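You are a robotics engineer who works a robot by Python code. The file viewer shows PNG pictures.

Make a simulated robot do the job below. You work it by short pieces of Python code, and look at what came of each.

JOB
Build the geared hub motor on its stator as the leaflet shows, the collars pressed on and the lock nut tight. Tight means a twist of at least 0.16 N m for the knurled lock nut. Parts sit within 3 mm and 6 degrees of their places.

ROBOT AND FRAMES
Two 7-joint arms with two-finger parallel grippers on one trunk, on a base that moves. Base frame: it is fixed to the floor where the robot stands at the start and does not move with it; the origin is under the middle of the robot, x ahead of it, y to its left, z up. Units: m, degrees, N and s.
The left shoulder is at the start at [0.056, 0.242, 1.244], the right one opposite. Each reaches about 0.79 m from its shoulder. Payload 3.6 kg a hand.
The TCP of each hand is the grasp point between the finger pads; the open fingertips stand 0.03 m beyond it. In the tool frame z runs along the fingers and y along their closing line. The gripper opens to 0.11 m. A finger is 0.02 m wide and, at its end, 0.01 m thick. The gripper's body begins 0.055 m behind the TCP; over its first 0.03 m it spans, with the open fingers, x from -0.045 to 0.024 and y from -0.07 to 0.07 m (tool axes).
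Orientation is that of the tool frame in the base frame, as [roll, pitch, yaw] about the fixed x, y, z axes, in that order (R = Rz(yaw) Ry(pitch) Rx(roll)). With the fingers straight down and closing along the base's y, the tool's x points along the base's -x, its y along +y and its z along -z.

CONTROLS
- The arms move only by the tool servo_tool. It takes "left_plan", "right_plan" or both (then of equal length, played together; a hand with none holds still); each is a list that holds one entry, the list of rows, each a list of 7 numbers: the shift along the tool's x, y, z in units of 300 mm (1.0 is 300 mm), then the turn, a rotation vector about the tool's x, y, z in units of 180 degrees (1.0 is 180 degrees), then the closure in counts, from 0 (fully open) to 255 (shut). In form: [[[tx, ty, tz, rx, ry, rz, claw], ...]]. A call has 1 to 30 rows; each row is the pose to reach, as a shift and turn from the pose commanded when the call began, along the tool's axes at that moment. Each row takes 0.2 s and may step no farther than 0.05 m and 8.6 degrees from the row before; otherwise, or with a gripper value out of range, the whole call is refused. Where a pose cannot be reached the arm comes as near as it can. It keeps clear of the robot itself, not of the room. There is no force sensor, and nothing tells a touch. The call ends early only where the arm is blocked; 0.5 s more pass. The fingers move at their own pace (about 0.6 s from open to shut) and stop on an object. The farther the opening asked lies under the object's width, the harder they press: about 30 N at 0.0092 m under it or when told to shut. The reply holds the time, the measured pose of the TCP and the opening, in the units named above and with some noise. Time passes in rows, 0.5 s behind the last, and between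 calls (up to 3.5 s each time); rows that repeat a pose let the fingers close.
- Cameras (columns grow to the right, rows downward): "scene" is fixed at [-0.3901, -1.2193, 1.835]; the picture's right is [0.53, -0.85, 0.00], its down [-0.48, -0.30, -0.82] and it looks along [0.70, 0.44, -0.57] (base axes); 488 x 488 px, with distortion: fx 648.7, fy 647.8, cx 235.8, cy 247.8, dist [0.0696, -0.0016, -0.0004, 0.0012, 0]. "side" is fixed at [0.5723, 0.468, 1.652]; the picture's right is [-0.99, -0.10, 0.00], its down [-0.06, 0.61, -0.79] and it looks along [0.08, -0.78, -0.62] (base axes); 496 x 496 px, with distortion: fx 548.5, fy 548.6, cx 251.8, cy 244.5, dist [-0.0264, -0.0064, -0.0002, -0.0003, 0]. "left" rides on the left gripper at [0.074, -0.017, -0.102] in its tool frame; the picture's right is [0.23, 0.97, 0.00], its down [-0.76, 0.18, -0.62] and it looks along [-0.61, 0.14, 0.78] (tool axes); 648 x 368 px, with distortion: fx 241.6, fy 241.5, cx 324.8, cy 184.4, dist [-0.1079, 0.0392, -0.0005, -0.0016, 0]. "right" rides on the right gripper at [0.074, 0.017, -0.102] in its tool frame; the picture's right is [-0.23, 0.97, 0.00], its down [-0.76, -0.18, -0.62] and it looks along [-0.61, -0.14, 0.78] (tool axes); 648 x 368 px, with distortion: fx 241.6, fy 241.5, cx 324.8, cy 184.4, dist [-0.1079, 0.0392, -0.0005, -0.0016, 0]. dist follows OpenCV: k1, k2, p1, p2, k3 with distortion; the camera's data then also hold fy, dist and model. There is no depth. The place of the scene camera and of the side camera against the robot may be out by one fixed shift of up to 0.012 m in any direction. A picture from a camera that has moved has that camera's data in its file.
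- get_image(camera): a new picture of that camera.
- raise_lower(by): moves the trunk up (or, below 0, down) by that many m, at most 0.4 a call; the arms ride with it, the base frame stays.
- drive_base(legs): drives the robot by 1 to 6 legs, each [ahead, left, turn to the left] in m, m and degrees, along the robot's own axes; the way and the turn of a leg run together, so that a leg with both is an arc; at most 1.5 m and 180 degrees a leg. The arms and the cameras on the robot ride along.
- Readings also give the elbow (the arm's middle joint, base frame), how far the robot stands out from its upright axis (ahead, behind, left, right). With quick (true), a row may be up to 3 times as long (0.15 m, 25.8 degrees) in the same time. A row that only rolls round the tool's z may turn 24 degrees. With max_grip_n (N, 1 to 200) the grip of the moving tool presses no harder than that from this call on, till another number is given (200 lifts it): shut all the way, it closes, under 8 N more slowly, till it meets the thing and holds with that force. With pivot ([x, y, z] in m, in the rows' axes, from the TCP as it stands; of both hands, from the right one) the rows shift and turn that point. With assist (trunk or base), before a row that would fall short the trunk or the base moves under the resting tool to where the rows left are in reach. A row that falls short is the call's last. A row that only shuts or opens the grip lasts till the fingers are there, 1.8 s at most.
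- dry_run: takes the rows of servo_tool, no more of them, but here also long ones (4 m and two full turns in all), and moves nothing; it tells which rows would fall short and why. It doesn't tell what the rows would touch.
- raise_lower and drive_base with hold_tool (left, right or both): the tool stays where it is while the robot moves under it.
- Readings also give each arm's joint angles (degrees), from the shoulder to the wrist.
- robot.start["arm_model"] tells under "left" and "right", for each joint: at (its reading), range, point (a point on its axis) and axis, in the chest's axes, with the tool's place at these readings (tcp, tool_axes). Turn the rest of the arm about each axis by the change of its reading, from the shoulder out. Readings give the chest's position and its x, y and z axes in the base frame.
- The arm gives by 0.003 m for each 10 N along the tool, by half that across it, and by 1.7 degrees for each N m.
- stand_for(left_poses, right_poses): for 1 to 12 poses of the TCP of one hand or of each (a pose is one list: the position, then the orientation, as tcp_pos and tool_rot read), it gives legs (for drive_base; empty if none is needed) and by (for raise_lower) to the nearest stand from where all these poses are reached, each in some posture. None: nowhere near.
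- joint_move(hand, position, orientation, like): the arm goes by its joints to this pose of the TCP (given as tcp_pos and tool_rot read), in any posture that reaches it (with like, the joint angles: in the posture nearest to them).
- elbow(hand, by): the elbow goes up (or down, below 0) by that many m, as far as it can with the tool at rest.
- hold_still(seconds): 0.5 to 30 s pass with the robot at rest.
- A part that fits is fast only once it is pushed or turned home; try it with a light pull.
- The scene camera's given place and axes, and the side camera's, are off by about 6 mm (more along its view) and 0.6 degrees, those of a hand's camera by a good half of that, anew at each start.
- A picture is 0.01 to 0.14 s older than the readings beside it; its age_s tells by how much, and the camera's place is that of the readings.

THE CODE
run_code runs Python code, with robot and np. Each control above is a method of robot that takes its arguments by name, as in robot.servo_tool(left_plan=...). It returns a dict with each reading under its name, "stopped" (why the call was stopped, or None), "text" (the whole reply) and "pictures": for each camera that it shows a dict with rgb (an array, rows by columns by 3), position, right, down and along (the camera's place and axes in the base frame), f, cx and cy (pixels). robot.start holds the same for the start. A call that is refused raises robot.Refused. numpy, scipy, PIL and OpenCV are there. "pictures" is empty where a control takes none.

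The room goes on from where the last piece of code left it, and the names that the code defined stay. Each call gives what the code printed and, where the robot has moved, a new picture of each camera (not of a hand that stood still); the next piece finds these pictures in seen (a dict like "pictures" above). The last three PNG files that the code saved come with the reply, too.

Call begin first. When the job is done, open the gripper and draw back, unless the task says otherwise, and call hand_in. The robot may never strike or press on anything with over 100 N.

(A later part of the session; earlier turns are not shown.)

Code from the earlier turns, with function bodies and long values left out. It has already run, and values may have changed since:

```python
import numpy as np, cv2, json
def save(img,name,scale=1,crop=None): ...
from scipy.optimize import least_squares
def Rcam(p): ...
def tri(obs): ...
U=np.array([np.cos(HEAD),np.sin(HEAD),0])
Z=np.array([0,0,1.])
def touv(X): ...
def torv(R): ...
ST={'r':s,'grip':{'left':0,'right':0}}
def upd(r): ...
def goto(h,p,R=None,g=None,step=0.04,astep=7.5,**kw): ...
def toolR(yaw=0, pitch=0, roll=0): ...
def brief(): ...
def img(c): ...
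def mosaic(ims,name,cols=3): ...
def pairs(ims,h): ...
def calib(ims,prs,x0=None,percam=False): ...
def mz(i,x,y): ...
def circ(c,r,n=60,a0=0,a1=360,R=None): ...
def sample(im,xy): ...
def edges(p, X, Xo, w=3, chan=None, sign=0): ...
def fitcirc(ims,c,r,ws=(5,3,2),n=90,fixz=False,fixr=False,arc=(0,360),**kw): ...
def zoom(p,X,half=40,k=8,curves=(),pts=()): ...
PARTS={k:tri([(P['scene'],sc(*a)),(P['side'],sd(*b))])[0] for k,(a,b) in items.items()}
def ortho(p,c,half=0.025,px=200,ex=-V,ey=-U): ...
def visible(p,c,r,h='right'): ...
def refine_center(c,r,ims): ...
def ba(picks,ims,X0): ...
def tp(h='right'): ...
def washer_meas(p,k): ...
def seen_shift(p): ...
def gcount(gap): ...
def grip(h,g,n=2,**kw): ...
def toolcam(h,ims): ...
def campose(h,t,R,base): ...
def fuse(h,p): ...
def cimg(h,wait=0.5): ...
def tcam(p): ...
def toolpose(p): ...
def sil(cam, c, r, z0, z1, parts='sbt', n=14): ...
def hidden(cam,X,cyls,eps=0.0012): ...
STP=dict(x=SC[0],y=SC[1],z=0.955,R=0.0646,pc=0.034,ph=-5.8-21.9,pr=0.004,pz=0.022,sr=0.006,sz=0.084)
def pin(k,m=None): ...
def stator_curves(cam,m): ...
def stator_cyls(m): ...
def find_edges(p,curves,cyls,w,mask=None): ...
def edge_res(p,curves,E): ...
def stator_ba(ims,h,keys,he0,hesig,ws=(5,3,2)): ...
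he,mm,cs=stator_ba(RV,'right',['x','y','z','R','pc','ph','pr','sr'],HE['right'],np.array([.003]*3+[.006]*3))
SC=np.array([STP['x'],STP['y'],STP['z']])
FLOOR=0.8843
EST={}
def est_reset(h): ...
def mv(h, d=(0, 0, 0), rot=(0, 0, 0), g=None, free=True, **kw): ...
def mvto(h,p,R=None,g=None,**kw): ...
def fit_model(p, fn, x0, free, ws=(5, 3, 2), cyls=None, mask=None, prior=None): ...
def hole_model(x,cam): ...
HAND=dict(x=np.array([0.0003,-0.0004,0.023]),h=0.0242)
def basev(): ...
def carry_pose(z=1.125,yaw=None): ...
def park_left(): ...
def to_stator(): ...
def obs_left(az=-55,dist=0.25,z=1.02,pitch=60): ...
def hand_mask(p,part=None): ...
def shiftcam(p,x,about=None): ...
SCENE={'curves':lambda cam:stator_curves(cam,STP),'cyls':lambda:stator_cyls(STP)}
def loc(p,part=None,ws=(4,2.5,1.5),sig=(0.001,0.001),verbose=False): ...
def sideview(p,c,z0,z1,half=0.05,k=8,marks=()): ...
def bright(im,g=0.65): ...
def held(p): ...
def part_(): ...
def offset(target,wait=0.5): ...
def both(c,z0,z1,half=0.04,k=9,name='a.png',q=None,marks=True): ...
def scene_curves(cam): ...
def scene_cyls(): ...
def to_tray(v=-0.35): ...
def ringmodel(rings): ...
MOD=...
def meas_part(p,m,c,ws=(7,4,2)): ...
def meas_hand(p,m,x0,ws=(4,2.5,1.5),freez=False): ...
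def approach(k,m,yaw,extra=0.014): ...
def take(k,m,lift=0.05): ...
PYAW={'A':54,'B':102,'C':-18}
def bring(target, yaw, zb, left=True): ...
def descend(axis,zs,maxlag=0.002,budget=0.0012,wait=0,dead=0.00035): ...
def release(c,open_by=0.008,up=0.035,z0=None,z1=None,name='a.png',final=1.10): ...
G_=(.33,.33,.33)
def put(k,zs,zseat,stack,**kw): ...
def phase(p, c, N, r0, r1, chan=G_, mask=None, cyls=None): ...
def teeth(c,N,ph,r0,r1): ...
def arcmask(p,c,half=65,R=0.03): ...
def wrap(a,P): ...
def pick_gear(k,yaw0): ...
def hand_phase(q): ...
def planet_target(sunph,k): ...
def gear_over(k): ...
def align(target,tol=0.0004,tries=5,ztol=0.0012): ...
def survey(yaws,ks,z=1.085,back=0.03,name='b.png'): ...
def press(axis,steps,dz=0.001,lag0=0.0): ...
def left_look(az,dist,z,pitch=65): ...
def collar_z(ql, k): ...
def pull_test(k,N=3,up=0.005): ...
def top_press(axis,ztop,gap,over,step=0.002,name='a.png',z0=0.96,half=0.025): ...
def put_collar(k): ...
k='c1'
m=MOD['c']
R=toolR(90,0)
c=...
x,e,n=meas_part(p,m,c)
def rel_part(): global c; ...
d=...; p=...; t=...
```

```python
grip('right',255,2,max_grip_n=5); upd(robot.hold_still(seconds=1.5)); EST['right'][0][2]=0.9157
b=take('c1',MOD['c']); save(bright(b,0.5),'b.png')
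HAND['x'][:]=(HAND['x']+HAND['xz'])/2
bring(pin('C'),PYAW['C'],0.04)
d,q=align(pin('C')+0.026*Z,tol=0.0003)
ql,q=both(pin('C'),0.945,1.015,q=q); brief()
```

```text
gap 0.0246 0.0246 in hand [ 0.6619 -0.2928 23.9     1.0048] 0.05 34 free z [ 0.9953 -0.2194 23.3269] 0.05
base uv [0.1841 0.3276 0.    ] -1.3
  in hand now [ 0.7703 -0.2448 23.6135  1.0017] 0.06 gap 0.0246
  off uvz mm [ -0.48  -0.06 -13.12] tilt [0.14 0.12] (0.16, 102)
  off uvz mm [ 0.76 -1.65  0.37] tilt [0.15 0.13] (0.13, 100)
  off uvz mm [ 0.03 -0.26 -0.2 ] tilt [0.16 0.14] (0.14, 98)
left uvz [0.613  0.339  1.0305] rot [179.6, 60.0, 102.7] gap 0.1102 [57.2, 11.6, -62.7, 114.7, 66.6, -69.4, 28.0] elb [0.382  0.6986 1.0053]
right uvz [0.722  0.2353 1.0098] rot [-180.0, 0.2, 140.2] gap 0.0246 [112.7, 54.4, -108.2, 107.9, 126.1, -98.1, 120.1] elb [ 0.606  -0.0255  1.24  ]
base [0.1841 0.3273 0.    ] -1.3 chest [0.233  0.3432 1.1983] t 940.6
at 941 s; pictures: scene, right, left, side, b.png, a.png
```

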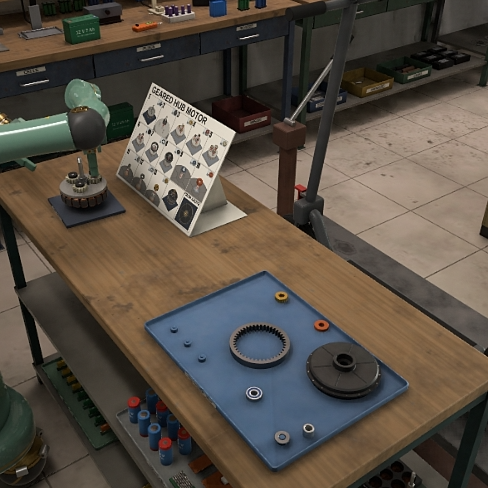

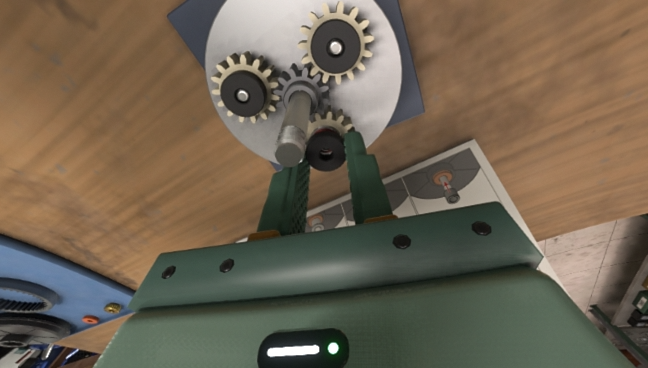

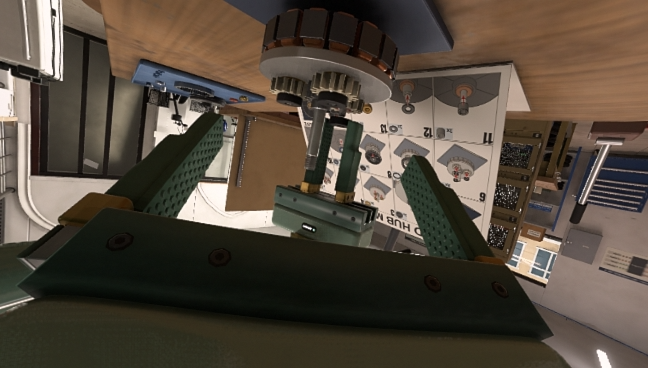

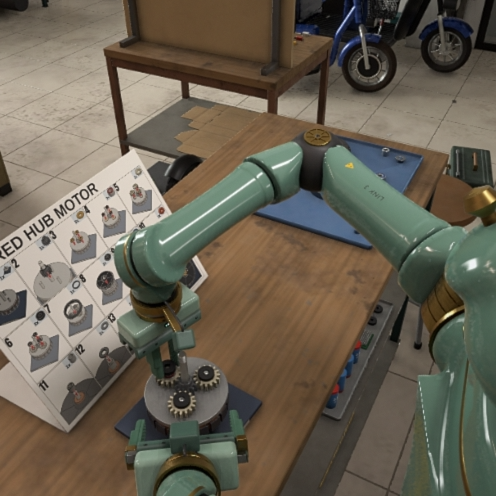

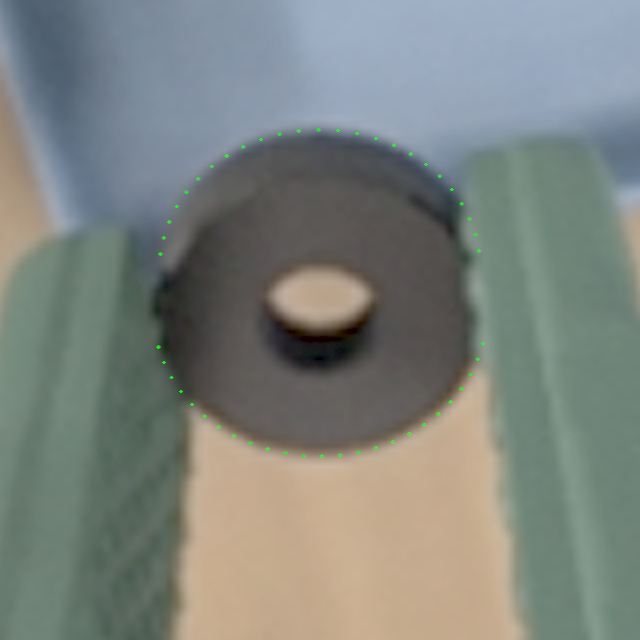

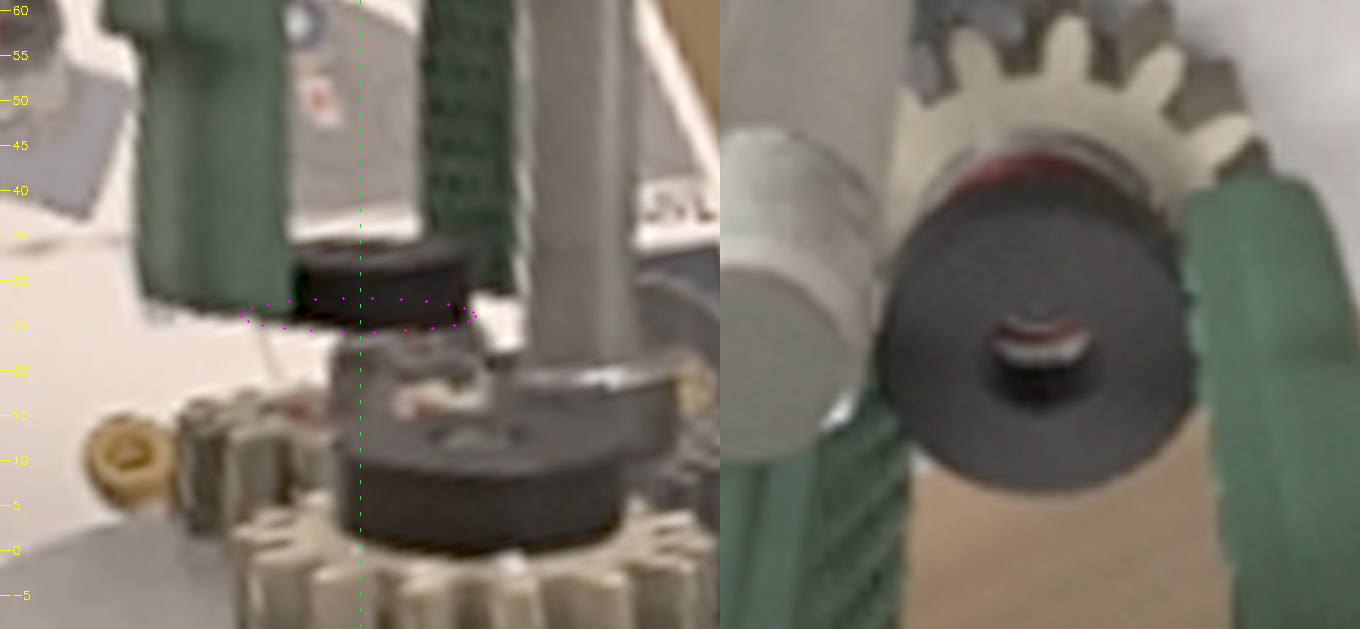

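```python
ok=put_collar('C')
if ok:
    upd(robot.elbow(hand='left',by=0.06))
    ql=left_look(-78,0.26,0.977,68); brief()
    ql=top_press(pin('C'),0.0235,0.0115,0.013,name='b.png'); print(collar_z(ql,'C'),collar_z(ql,'A'))
    ql=pull_test('C',up=0.004)
```

```text
z 25.0 seen 25.1 lag 0.1 off [-0.51  0.43] gap 0.0246 (0.14, 99) in hand [0. 0.] 1.004 0.13
  z 23.5 seen 23.2 lag -0.3 off [-0.28  0.85] gap 0.0246 (0.15, 98) in hand [0.  0.2] 1.007 0.22
  z 22.0 seen 21.2 lag -0.8 off [-0.08 -0.  ] gap 0.0246 (0.15, 97) in hand [-0.  0.] 1.006 0.09
  z 20.5 seen 20.9 lag 0.4 off [0.1  0.27] gap 0.0246 (0.16, 94) in hand [0.  0.1] 1.005 0.12
  z 19.0 seen 19.7 lag 0.7 off [0.23 0.32] gap 0.0246 (0.17, 98) in hand [0.  0.2] 1.006 0.18
  z 17.5 seen 17.8 lag 0.3 off [0.28 0.37] gap 0.0246 (0.14, 94) in hand [-0.1  0.1] 0.999 0.09
  z 16.0 seen 15.7 lag -0.3 off [0.17 0.25] gap 0.0246 (0.14, 94) in hand [-0.1  0. ] 1.002 0.08
  z 15.0 seen 16.3 lag 1.3 off [ 0.27 -0.21] gap 0.0246 (0.14, 94) in hand [-0.1  0. ] 1.002 0.07
  cmd 13.5 seen 16.3 lag 2.8 off [ 0.24 -0.19] tcp z 1.0023 gap 0.0246 [179.6, 0.0, 140.2] in hand [-0.1  0. ] 1.003 0.09
  cmd 12.0 seen 16.3 lag 4.3 off [ 0.24 -0.2 ] tcp z 1.0022 gap 0.0245 [179.7, 0.1, 140.2] in hand [-0.1  0. ] 1.002 0.09
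  cmd 10.5 seen 16.3 lag 5.8 off [ 0.19 -0.16] tcp z 1.0022 gap 0.0245 [179.6, 0.4, 140.2] in hand [-0.1  0. ] 1.002 0.08
  cmd 9.0 seen 16.3 lag 7.3 off [ 0.19 -0.13] tcp z 1.0022 gap 0.0245 [179.7, 0.4, 140.2] in hand [-0.1  0. ] 1.001 0.08
  cmd 7.5 seen 16.0 lag 8.5 off [ 0.19 -0.18] tcp z 1.0019 gap 0.0246 [179.8, 0.5, 140.2] in hand [-0.2 -0. ] 1.002 0.08
left uvz [0.6592 0.3759 1.0085] rot [-179.2, 68.0, 80.8] gap 0.1102 [68.3, 16.2, -70.9, 87.7, 122.5, -52.2, -38.0] elb [0.3974 0.7305 1.055 ]
right uvz [0.722  0.2354 1.0486] rot [179.9, 0.1, 140.1] gap 0.0327 [117.4, 54.2, -107.6, 107.2, 132.5, -103.0, 121.5] elb [ 0.6012 -0.026   1.2626]
base [0.1841 0.3273 0.    ] -1.3 chest [0.2328 0.3433 1.2003] t 956.3
  off uvz mm [ -0.19   0.23 -37.96] tilt [0.13 0.02] (0.1, 103)
  off uvz mm [-0.39  1.7   0.33] tilt [0.14 0.04] (0.11, 98)
  off uvz mm [-0.74 -0.03  0.68] tilt [0.1  0.03] (0.17, 101)
  cmd 24.8 seen 25.3 lag 0.5 off [0.07 0.05] tcp z 1.0097 gap 0.0114 [179.9, 0.1, 140.1] 
  cmd 22.8 seen 23.2 lag 0.4 off [-0.11 -0.44] tcp z 1.0078 gap 0.0114 [179.9, 0.1, 140.1] 
  cmd 20.8 seen 23.2 lag 2.3 off [-0.13 -0.52] tcp z 1.0078 gap 0.0114 [179.9, 0.1, 140.1] 
  cmd 18.8 seen 23.2 lag 4.3 off [-0.11 -0.57] tcp z 1.0078 gap 0.0114 [179.9, 0.2, 140.1] 
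  cmd 16.8 seen 23.2 lag 6.3 off [-0.18 -0.57] tcp z 1.0078 gap 0.0114 [179.8, 0.2, 140.1] 
  cmd 14.8 seen 23.1 lag 8.3 off [-0.1  -0.74] tcp z 1.0078 gap 0.0113 [179.9, 0.4, 140.3] 
  cmd 12.8 seen 23.1 lag 10.3 off [-0.12 -0.72] tcp z 1.0078 gap 0.0113 [179.7, 0.3, 140.3] 
  cmd 10.8 seen 23.1 lag 12.3 off [-0.12 -0.77] tcp z 1.0078 gap 0.0113 [179.7, 0.3, 140.3] 
chest moved [-3.2  2.7  1.7]
[np.float64(23.2), np.float64(23.6), np.float64(24.1), np.float64(23.5)] [np.float64(24.0), np.float64(23.4), np.float64(24.8), np.float64(24.2)]
  off uvz mm [ -0.86  -1.16 -22.39] tilt [0.13 0.07] (0.14, 101)
  off uvz mm [ 0.81  0.5  -0.11] tilt [0.11 0.07] (0.15, 91)
  off uvz mm [-0.3   0.34 -0.02] tilt [0.19 0.09] (0.16, 91)
  off uvz mm [-0.28  0.34 -4.25] tilt [0.18 0.09] (0.14, 92)
  off uvz mm [-0.51 -0.27 -0.68] tilt [0.12 0.08] (0.18, 94)
gap 0.0253
  hand at 17.3 gap 0.0253
  hand at 17.7 gap 0.0253
  hand at 21.6 gap 0.0
top after [np.float64(23.0), np.float64(23.3), np.float64(23.9), np.float64(23.3)]
at 981 s; pictures: scene, right, left, side, c.png, b.png, a.png
```

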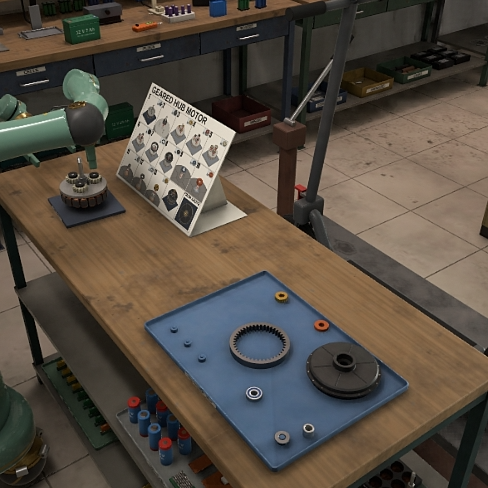

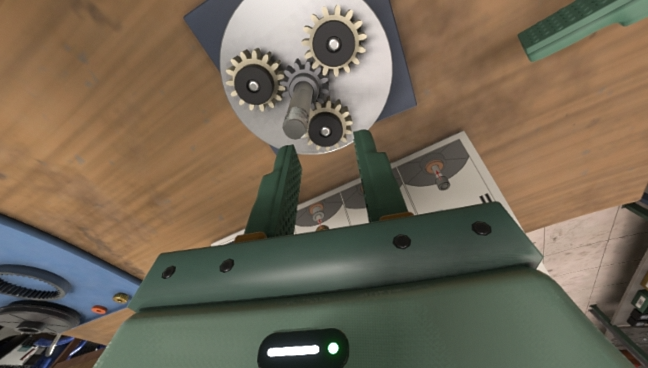

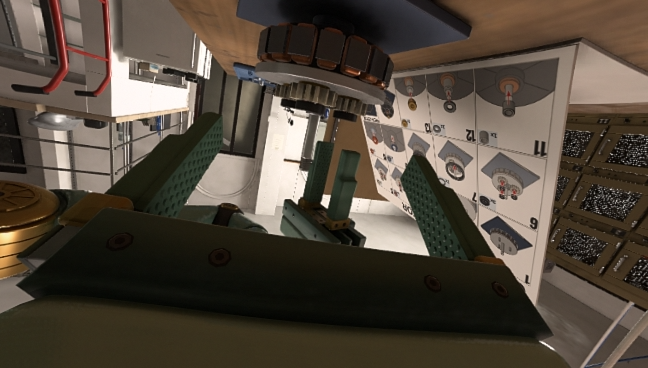

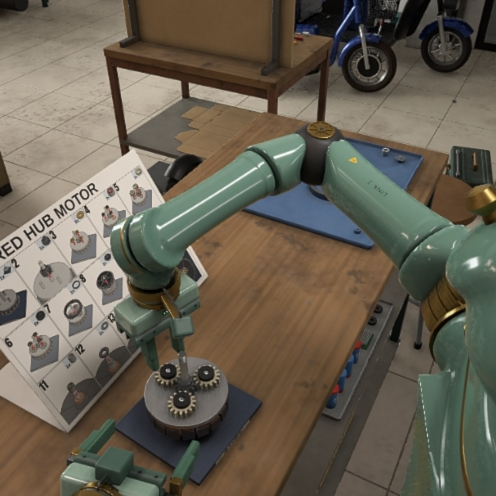

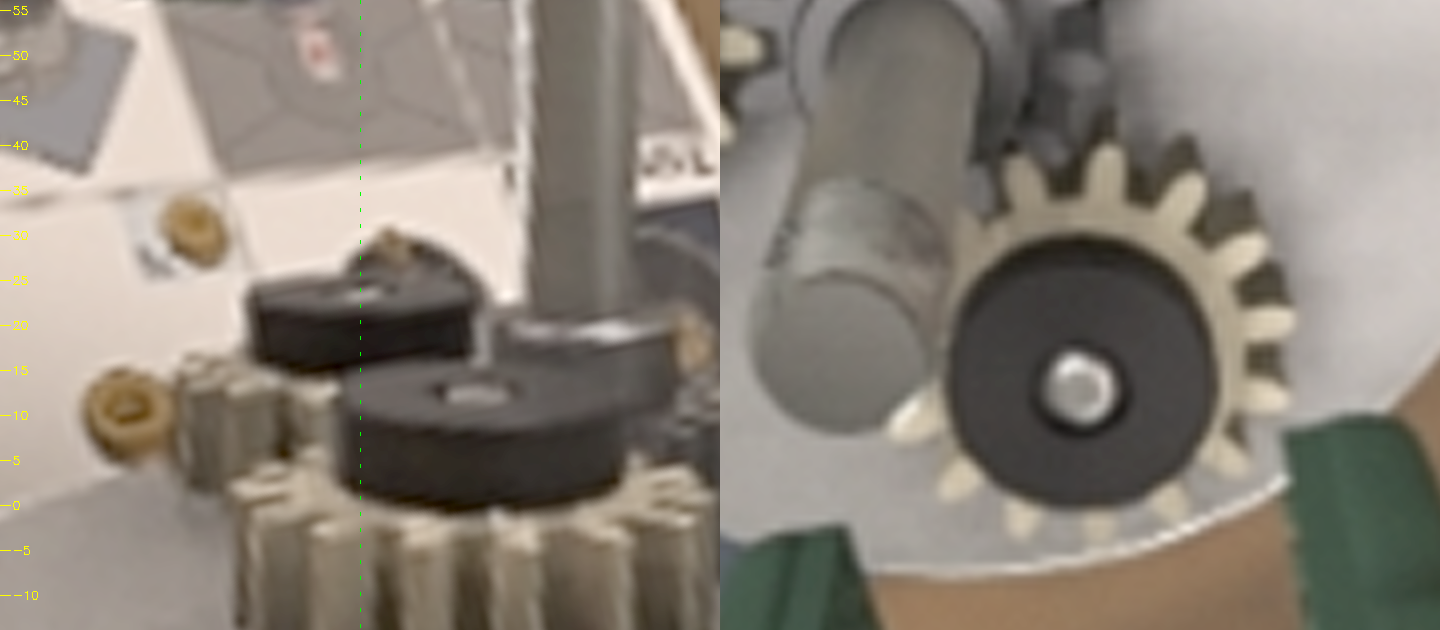

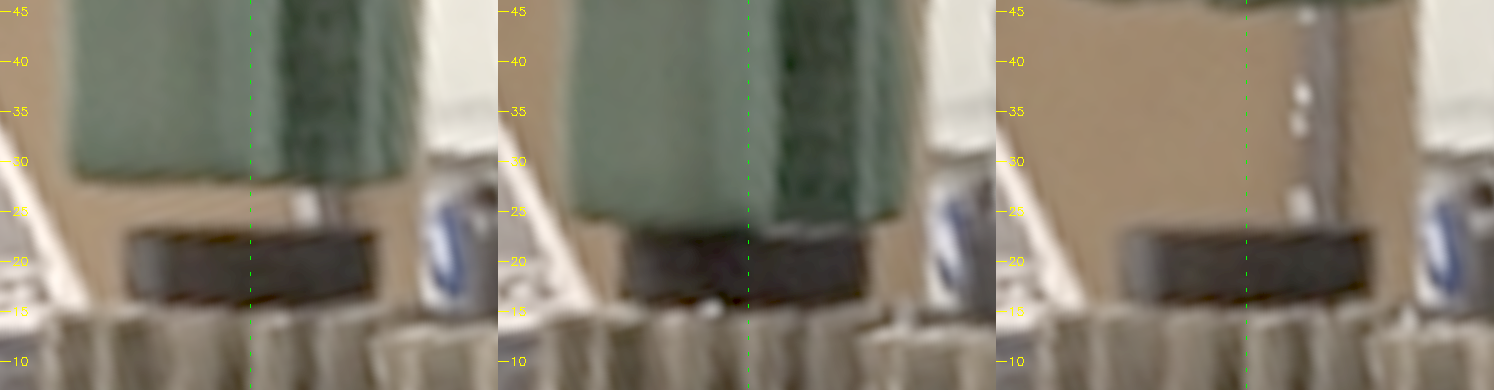

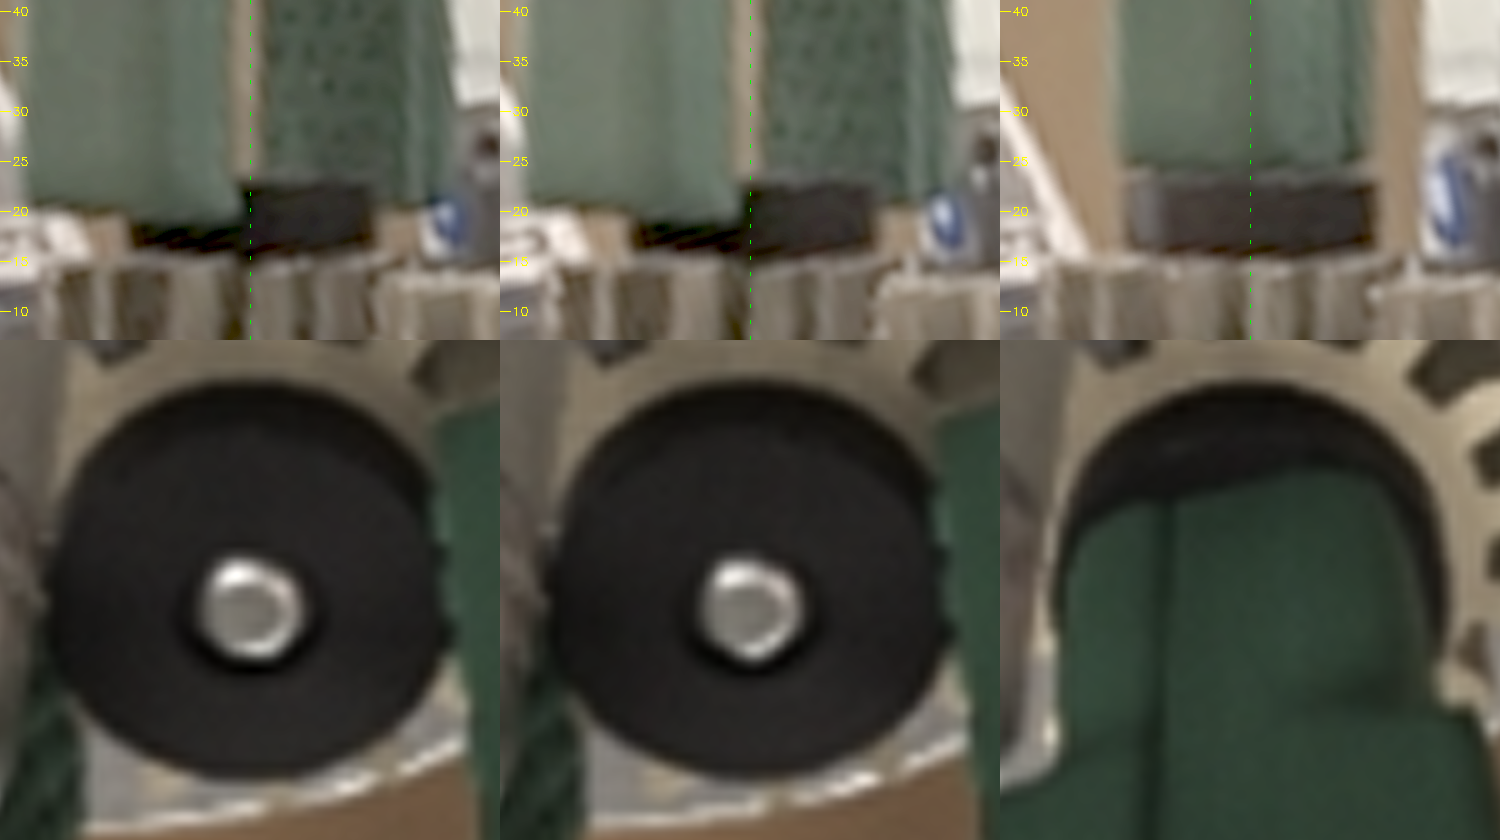

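```python
mv('right',(0,0,1.09-EST['right'][0][2]))
obs_left(-55,0.28,1.03,60)
SUNV=survey((-18,100),'ABC',back=0.01,name='d.png')
to_tray(-0.38); brief(); IM=[]; k='ring'
for yaw,pitch,z,back in ((90,35,0.99,0.03),(90,0,0.99,0.0),(30,0,0.99,0.0),(-30,0,0.99,0.0)):
    R=toolR(yaw,pitch); r=goto('right',np.r_[PARTS[k][:2],z]+(back+0.1*np.sin(np.radians(pitch)))*toolR(yaw,0)[:,0],R,g=0); IM.append(cimg('right'))
x,e,n=fitcirc(IM,np.r_[PARTS[k][:2],0.8995],0.062,ws=(4,3,2),chan=(1,0,-1),sign=-1); print(touv(x[:3]),x[3],e,n)
for p in IM: print(phase(p,x[:3],42,0.051,0.054,chan=(1,0,-.5),mask=hand_mask(p)))
mosaic([bright(zoom(p,x[:3],(100,90),4.5,[circ(x[:3],x[3],90),circ(x[:3],0.05,90),circ(np.r_[x[:2],FLOOR],x[3],90)]),0.8) for p in IM[:2]],'b.png',2)
```

```text
yaw -18 dx [-0.3  0.4 -0.5] sun 27.3 (38) want 23.7 | A 0.4 (10) | B 1.0 (13) | C 0.4 (8)
yaw 100 dx [0.2 0.3 0.2] sun 26.7 (43) want 0.2 | A 0.5 (11) | B 0.4 (7) | C 24.0 (9)
base uv [ 0.1837 -0.3675  0.    ] -1.5
left uvz [ 0.5209 -0.0412  1.1616] rot [180.0, 35.3, 132.8] gap 0.1102 [110.0, 65.1, -77.6, 129.6, 120.9, -85.1, 47.0] elb [0.2139 0.1887 1.2353]
right uvz [ 0.6975 -0.4583  1.1253] rot [179.9, 0.1, -102.4] gap 0.0893 [111.9, 54.3, -85.7, 108.0, 148.7, -128.0, 22.0] elb [ 0.6025 -0.7234  1.2513]
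base [ 0.1837 -0.3675  0.    ] -1.5 chest [ 0.2306 -0.3509  1.1995] t 997.9
[ 0.7299 -0.5058  0.8989] 0.06362939847334291 0.423558088669716 360
(5.176465687942107, 12.547660744292125, 360)
(5.303320311655027, 22.962990842437335, 360)
(5.226067008182371, 21.238391611172915, 360)
(5.240598105964195, 17.314385411086498, 360)
at 1008 s; pictures: scene, right, left, side, d.png, b.png
```

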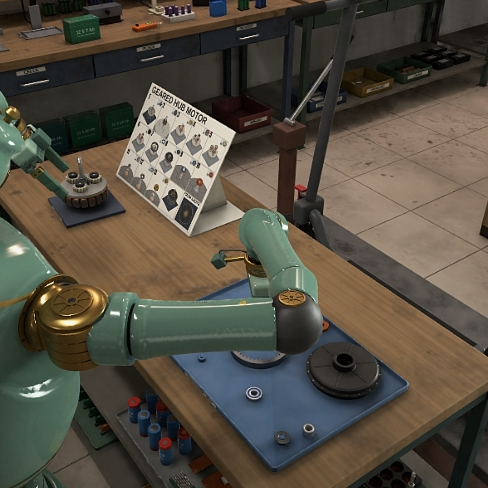

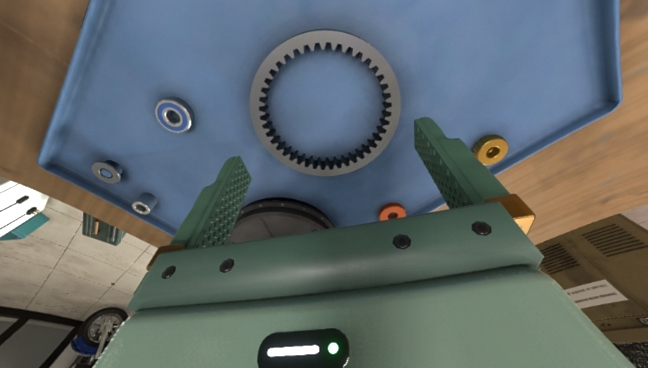

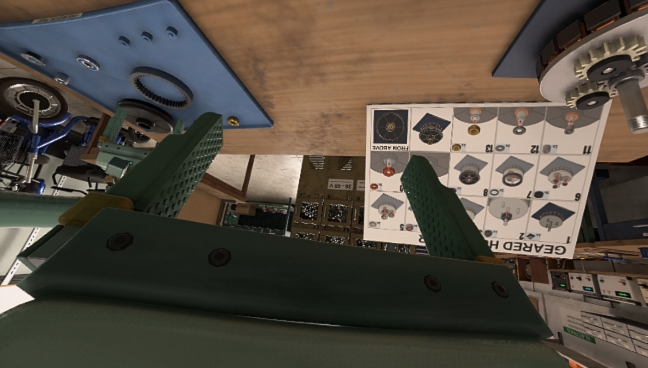

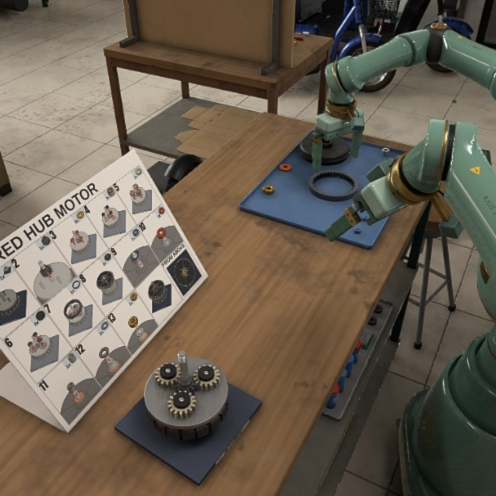

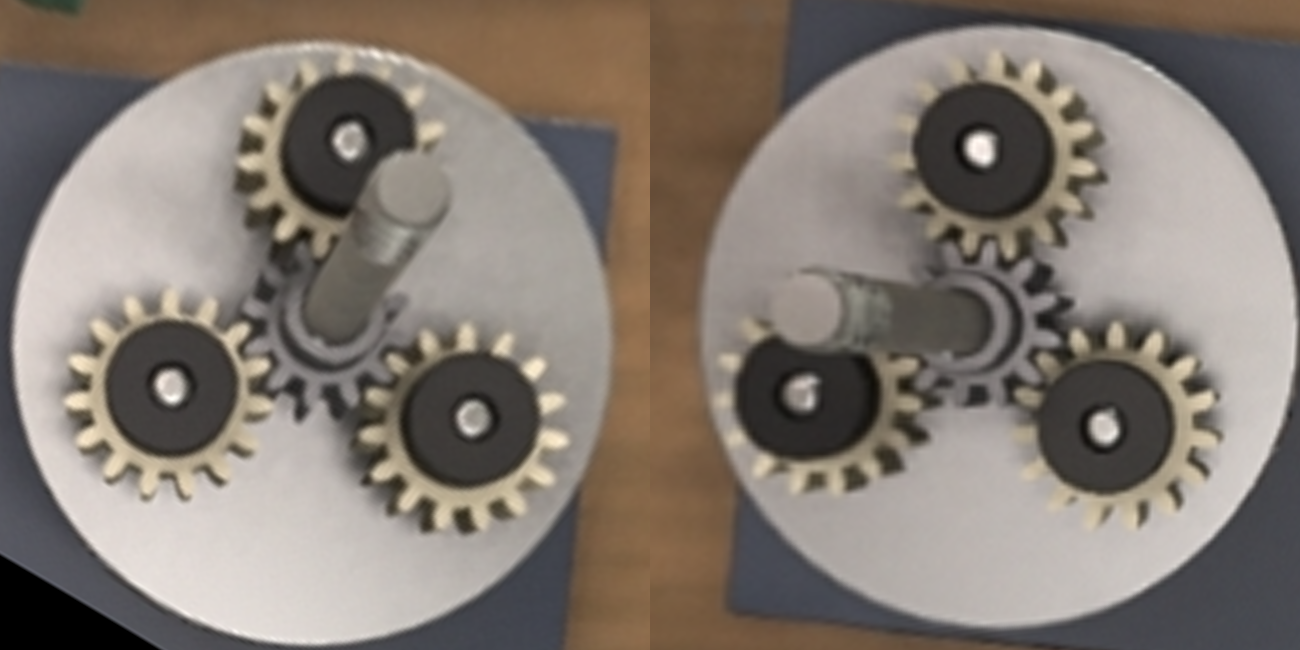

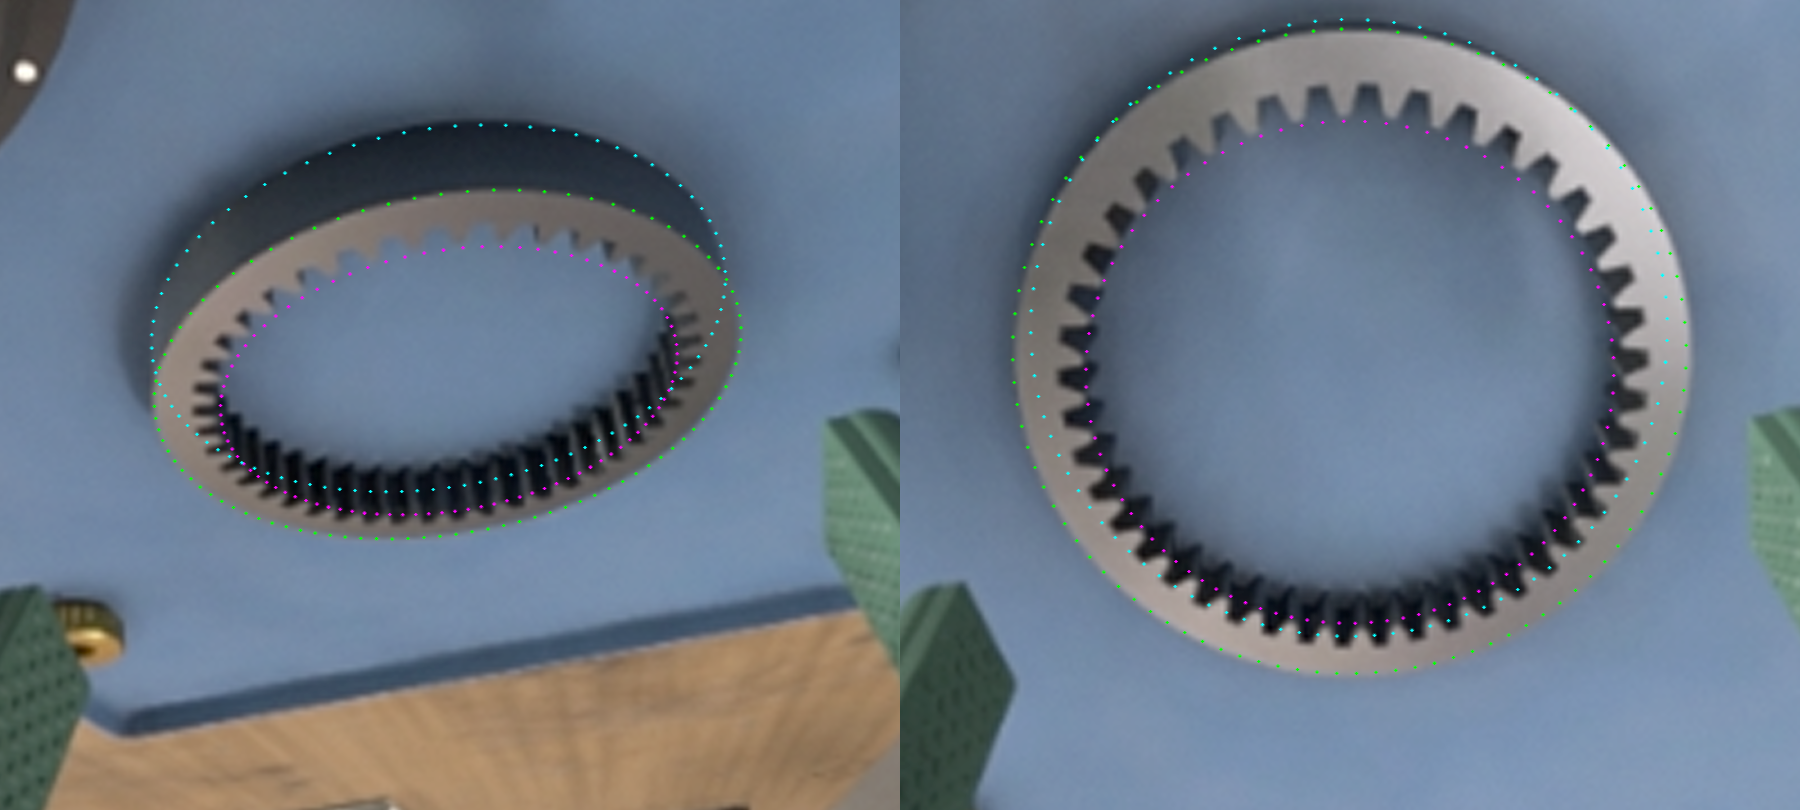

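```python
def mz4(i,x,y): return (200+(x-500*(i%4)+.5)/2-.5,(y-440*(i//4)+.5)/2-.5)
for name,o in {'c1':{0:(77,18),1:(539,25),2:(1462,214)},'c2':{0:(148,286),1:(633,333),2:(1017,153),5:(581,457)},'c3':{0:(381,261),1:(902,307),3:(1566,262),5:(652,725)}}.items():
    X,e=tri([(cs[i],mz4(i,*uv)) for i,uv in o.items()]); print(name,touv(X-SC)*1e3,e)
def base_curves(b,n=16):
    a=np.radians(b['ang']); ex=np.array([np.cos(a),np.sin(a),0]);ey=np.cross(Z,ex); c=SC+np.array([b['x'],b['y'],b['z']]); out=[]
    for e1,e2,h1,h2 in((ex,ey,b['hx'],b['hy']),(-ex,ey,b['hx'],b['hy']),(ey,ex,b['hy'],b['hx']),(-ey,ex,b['hy'],b['hx'])):
        X=c+h1*e1+np.outer(np.linspace(-0.92,0.92,n)*h2,e2); out.append(('base',X,X+0.001*e1,dict(chan=(1,0.2,-0.8),sign=1)))
    return out
BP=dict(x=0,y=0,z=-0.063,hx=0.085,hy=0.085,ang=-28.0)
mosaic([zoom(cs[i],SC,(150,110),3,[np.concatenate([c[1] for c in base_curves(BP)])]) for i in(0,5)],'a.png',2)
```

```text
c1 [-75.2379 -14.1882 116.0717] [26.9, 34.2, 53.9]
c2 [ 72.7483 -92.3616 -61.6345] [0.2, 0.1, 0.3, 0.1]
c3 [ 92.8438  75.5174 -64.4252] [0.4, 0.4, 0.6, 0.3]
at 1008 s; pictures: a.png
```

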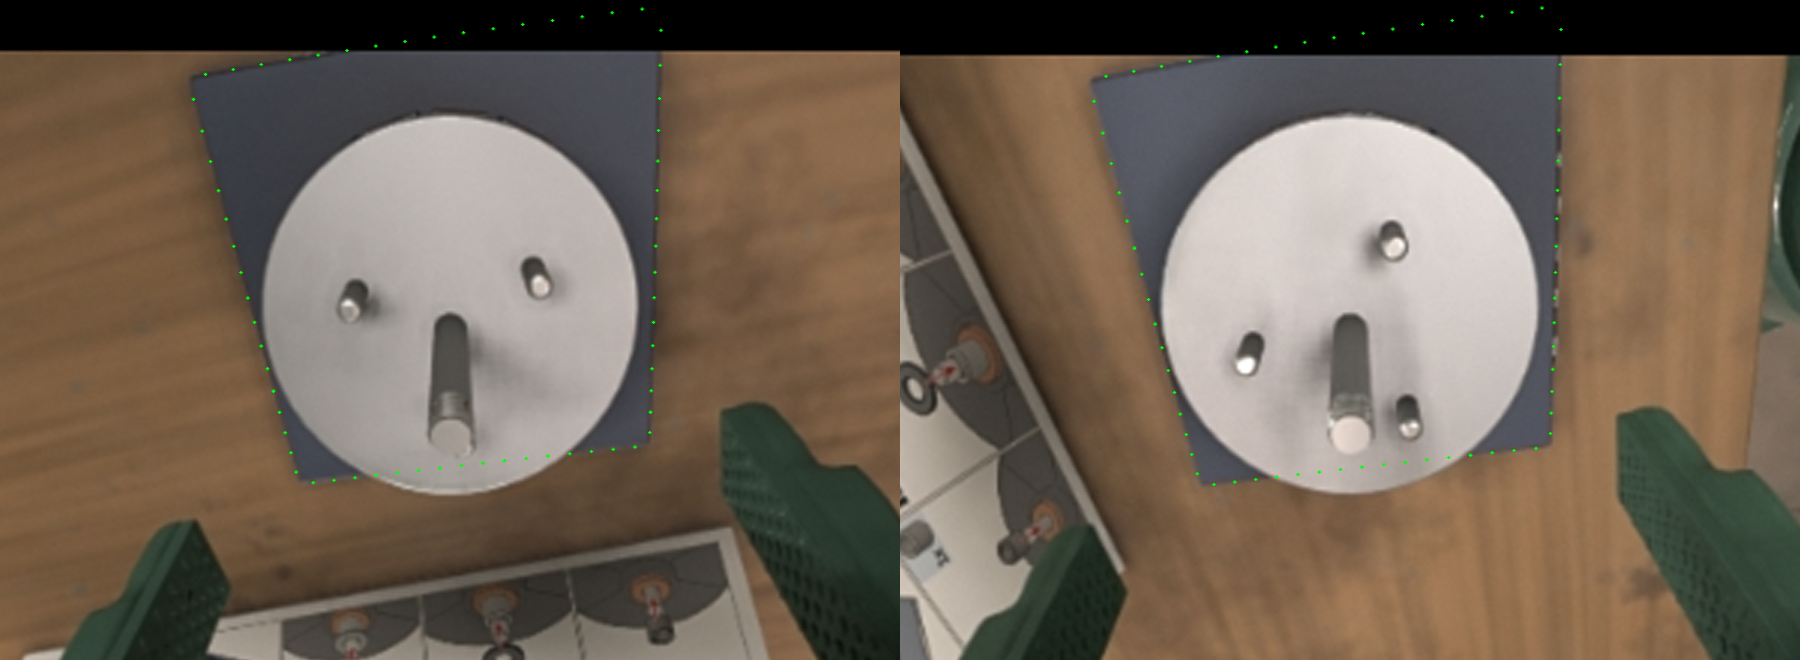

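```python
BODY=(SC,0.066,SC[2]-0.062,SC[2])
def far_hidden(cam,X,cyl):
    c,r_,z0,z1=cyl; h=np.zeros(len(X),bool)
    for z in np.linspace(z0,z1,8):
        t=(z-X[:,2])/(cam[2]-X[:,2]); Q=X+t[:,None]*(cam-X); h|=(t>0)&(np.linalg.norm(Q[:,:2]-c[:2],axis=1)<r_+0.002)
    return h
def multi_fit(ims,fn,x0,ws=(3,2,1.5),cyls=None):
    x=np.array(x0,float)
    for w in ws:
        E=[]
        for p in ims:
            mk=hand_mask(p); Ei=[]
            for c in fn(x,p['position']):
                e,n,ok,g=edges(p,c[1],c[2],w,**(c[3] if len(c)>3 else {})); ok&=mk[np.clip(e[:,1].astype(int),0,367),np.clip(e[:,0].astype(int),0,647)]>0
                if cyls: ok&=~hidden(p['position'],c[1],cyls)
                Ei.append((e,n,ok))
            E.append(Ei)
        res=lambda x:np.concatenate([edge_res(p,fn(x,p['position']),Ei) for p,Ei in zip(ims,E)])
        sol=least_squares(res,x,loss='cauchy',f_scale=0.25,x_scale=1e-3);x=sol.x
    return x,np.median(abs(sol.fun)),len(sol.fun)
keys=['x','y','z','hx','hy','ang']; scl=np.array([1,1,1,1,1,1e3])
x,e,n=multi_fit(list(cs)+SUNV,lambda x,cam:base_curves(dict(zip(keys,x*scl))),np.array([BP[k] for k in keys])/scl,cyls=[BODY]); BP.update(zip(keys,x*scl)); print(BP,e,n)
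def collar_curves(k,x,cam):
    c=pin(k)+np.array([x[0],x[1],0]); d=cam[:2]-c[:2]; ph=np.degrees(np.arctan2(d[1],d[0])); o=dict(chan=G_,sign=1)
    return [('col'+k,circ(c+x[2]*Z,x[4],16,ph+100,ph+260),circ(c+x[2]*Z,x[4]+.0005,16,ph+100,ph+260),o),('col'+k,circ(c+x[3]*Z,x[4],16,ph-80,ph+80),circ(c+x[3]*Z,x[4]+.0005,16,ph-80,ph+80),o)]
SH=(SC,0.006,SC[2],SC[2]+0.085)
x,e,n=multi_fit(SUNV,lambda x,cam:sum([collar_curves(k,[x[2*i],x[2*i+1],x[6],x[6]-0.0068,x[7]],cam) for i,k in enumerate('ABC')],[]),[0]*6+[0.0233,0.0129],cyls=[SH]); print(x*1e3,e,n)
COL={k:[x[2*i],x[2*i+1],x[6],x[6]-0.0068,x[7]] for i,k in enumerate('ABC')}
USE=dict(plate=True,collars=True,base=True,shaft0=0.03)
def scene_curves2(cam):
    out=[]
    if USE['plate']: out+=[('plate',circ(SC,STP['R'],120),circ(SC,STP['R']+.001,120))]
    if USE['collars']: out+=sum([collar_curves(k,COL[k],cam) for k in 'ABC'],[])
    if USE['base']: out+=base_curves(BP,24)
    if USE['shaft0']<0.06: out+=[('S',)+x for x in sil(cam,SC,STP['sr'],SC[2]+USE['shaft0'],SC[2]+0.066,'s',14)]
    return out+USE.get('extra',lambda cam:[])(cam)
def scene_cyls2():
    d={'S':SH,'hub':(SC,0.010,SC[2]+0.016,SC[2]+0.026),'plate':BODY}
    for k in 'ABC': d['col'+k]=(pin(k),0.013,SC[2]+0.016,SC[2]+0.0235)
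    d.update(USE.get('cyls',{})); return d
OLD=dict(SCENE); SCENE.update(curves=scene_curves2,cyls=scene_cyls2)
for q0 in SUNV:
    for pl_ in (True,False):
        USE['plate']=pl_; q=loc(shiftcam(q0,np.array([0.0007,-0.0007,0.0007,0,0,0]))); print(pl_,(q['position']-q0['position'])*1e3,torv(Rcam(q)@Rcam(q0).T),q['fit'])
save(zoom(q,SC,(130,100),4,[q['pts']]),'a.png')
```

```text
{'x': np.float64(-0.00022042705311655072), 'y': np.float64(0.00028765725438483625), 'z': np.float64(-0.06447933833429684), 'hx': np.float64(0.08573440247843396), 'hy': np.float64(0.08569111828091729), 'ang': np.float64(-27.961694677711527)} 0.12342745710174205 282
[-0.0238  0.0355 -0.1632  0.0195 -0.0941  0.0953 22.9588 12.8768] 0.08165611164620415 173
True [ 0.1273 -0.0176  0.1672] [ 0.0147  0.0232 -0.0303] (0.09, 284)
False [0.0061 0.1011 0.3753] [-0.0008  0.0006 -0.0325] (0.08, 164)
True [ 0.0129 -0.1191 -0.1046] [ 0.0298 -0.0003  0.0288] (0.13, 281)
False [ 0.0831 -0.0077 -0.1637] [0.0013 0.0079 0.0291] (0.11, 162)
at 1008 s; pictures: a.png
```

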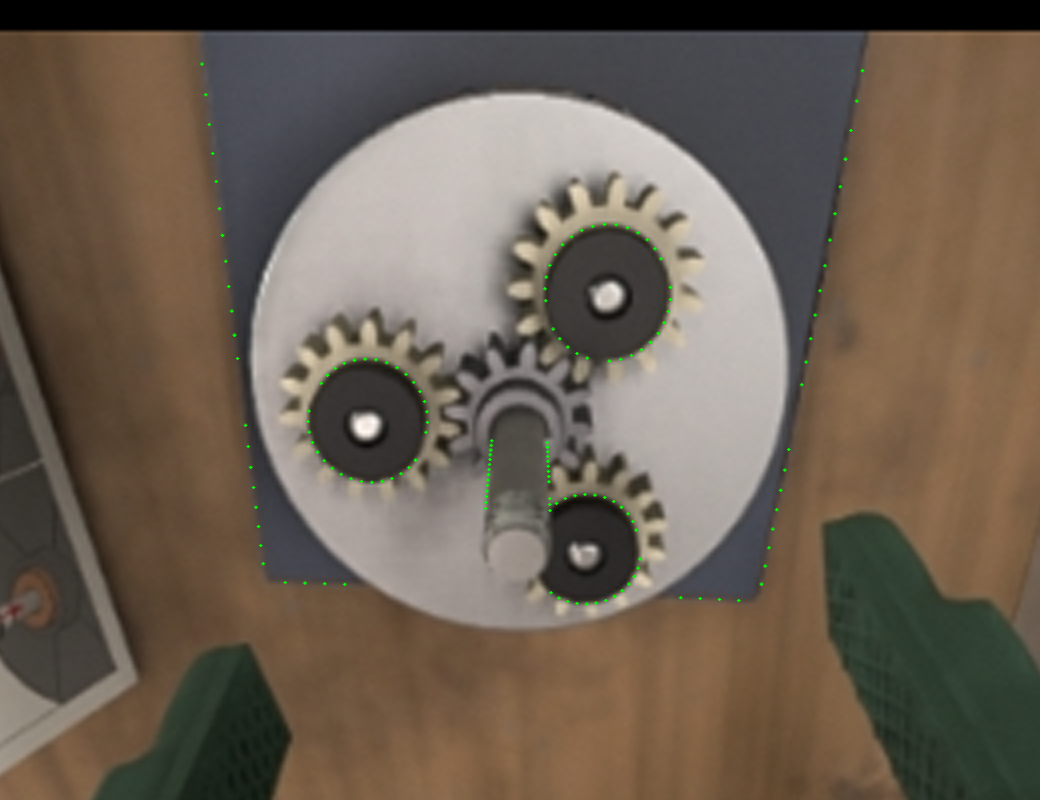

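```python
RR=0.0638; RTOP=0.8993; RH=0.015
RC=dict(chan=(1,0,-1),sign=-1)
MOD['ring']=dict(fn=ringmodel([(RR,0,RC)]),r=RR,h=RH,top=RTOP,tz=0.0175,N=30,track=False)
m=MOD['ring']; c=np.r_[PARTS['ring'][:2],RTOP]
for p in IM: x,e,n=meas_part(p,m,c,ws=(4,2)); print(touv(x[:3]),x[3],e,n)
c=x[:3]; R=toolR(22.85,0); GR=0.0566
goto('right',np.r_[(c-GR*R[:,1])[:2],0.99],R,g=gcount(0.026),max_grip_n=30); est_reset('right')
for z in (0.945,0.935,0.935,0.9168,0.9168):
    if z==0.945: mvto('right',np.r_[(c-GR*R[:,1])[:2],z],R)
    else: mv('right',[d[0],d[1],z-EST['right'][0][2]],(0,0,dyaw if abs(dyaw)>0.3 else 0))
    p=cimg('right'); x,e,n=meas_part(p,m,c,ws=(4,2)); c=x[:3]; t,Rr=toolpose(p); d=c-(t+Rr@[0,GR,m['tz']]); ph=phase(p,c,42,0.051,0.054,chan=(1,0,-.5),mask=hand_mask(p))
    gam=np.degrees(np.arctan2(-Rr[1,1],-Rr[0,1])); dyaw=wrap(ph[0]-gam,360/42)
    print('z',round(t[2],4),touv(c),round(x[3],4),round(e,2),n,'off',(touv(d)*1e3).round(1),'phase',ph,'dyaw',round(dyaw,2))
RING0=p; save(zoom(p,c,(150,110),4,[circ(c,RR,90)]),'a.png')
```

```text
[ 0.7301 -0.5067  0.8993] 0.9911626325044303 0.061077966434732345 287
[ 0.7293 -0.5054  0.8993] 1.000426327317991 0.08156264485777863 287
[ 0.7303 -0.5056  0.8993] 0.9997919025514962 0.06999730029198091 287
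[ 0.7291 -0.5062  0.8993] 0.9959259239207375 0.0893778653557812 287
z 0.9443 [ 0.7302 -0.5051  0.8993] 1.0041 0.08 252 off [  3.7   0.5 -27.3] phase (5.309681955045741, 25.47770082890073, 302) dyaw 0.12
z 0.9341 [ 0.7301 -0.5057  0.8993] 1.0045 0.09 253 off [  0.1   0.2 -17.1] phase (5.292934455837463, 25.403504909430286, 303) dyaw 0.09
z 0.9341 [ 0.73   -0.5058  0.8993] 1.0038 0.09 253 off [ -0.    0.2 -17.1] phase (5.299445579761937, 24.75897774861932, 302) dyaw 0.1
z 0.916 [ 0.7298 -0.5051  0.8993] 1.0035 0.09 221 off [-1.4 -0.5  1.1] phase (5.312502172043816, 22.120607337510528, 292) dyaw 0.12
z 0.9157 [ 0.7304 -0.5047  0.8993] 1.007 0.09 221 off [0.3 0.  1.3] phase (5.337798330132971, 23.45281431037349, 278) dyaw 0.14
at 1015 s; pictures: scene, right, side, a.png
```

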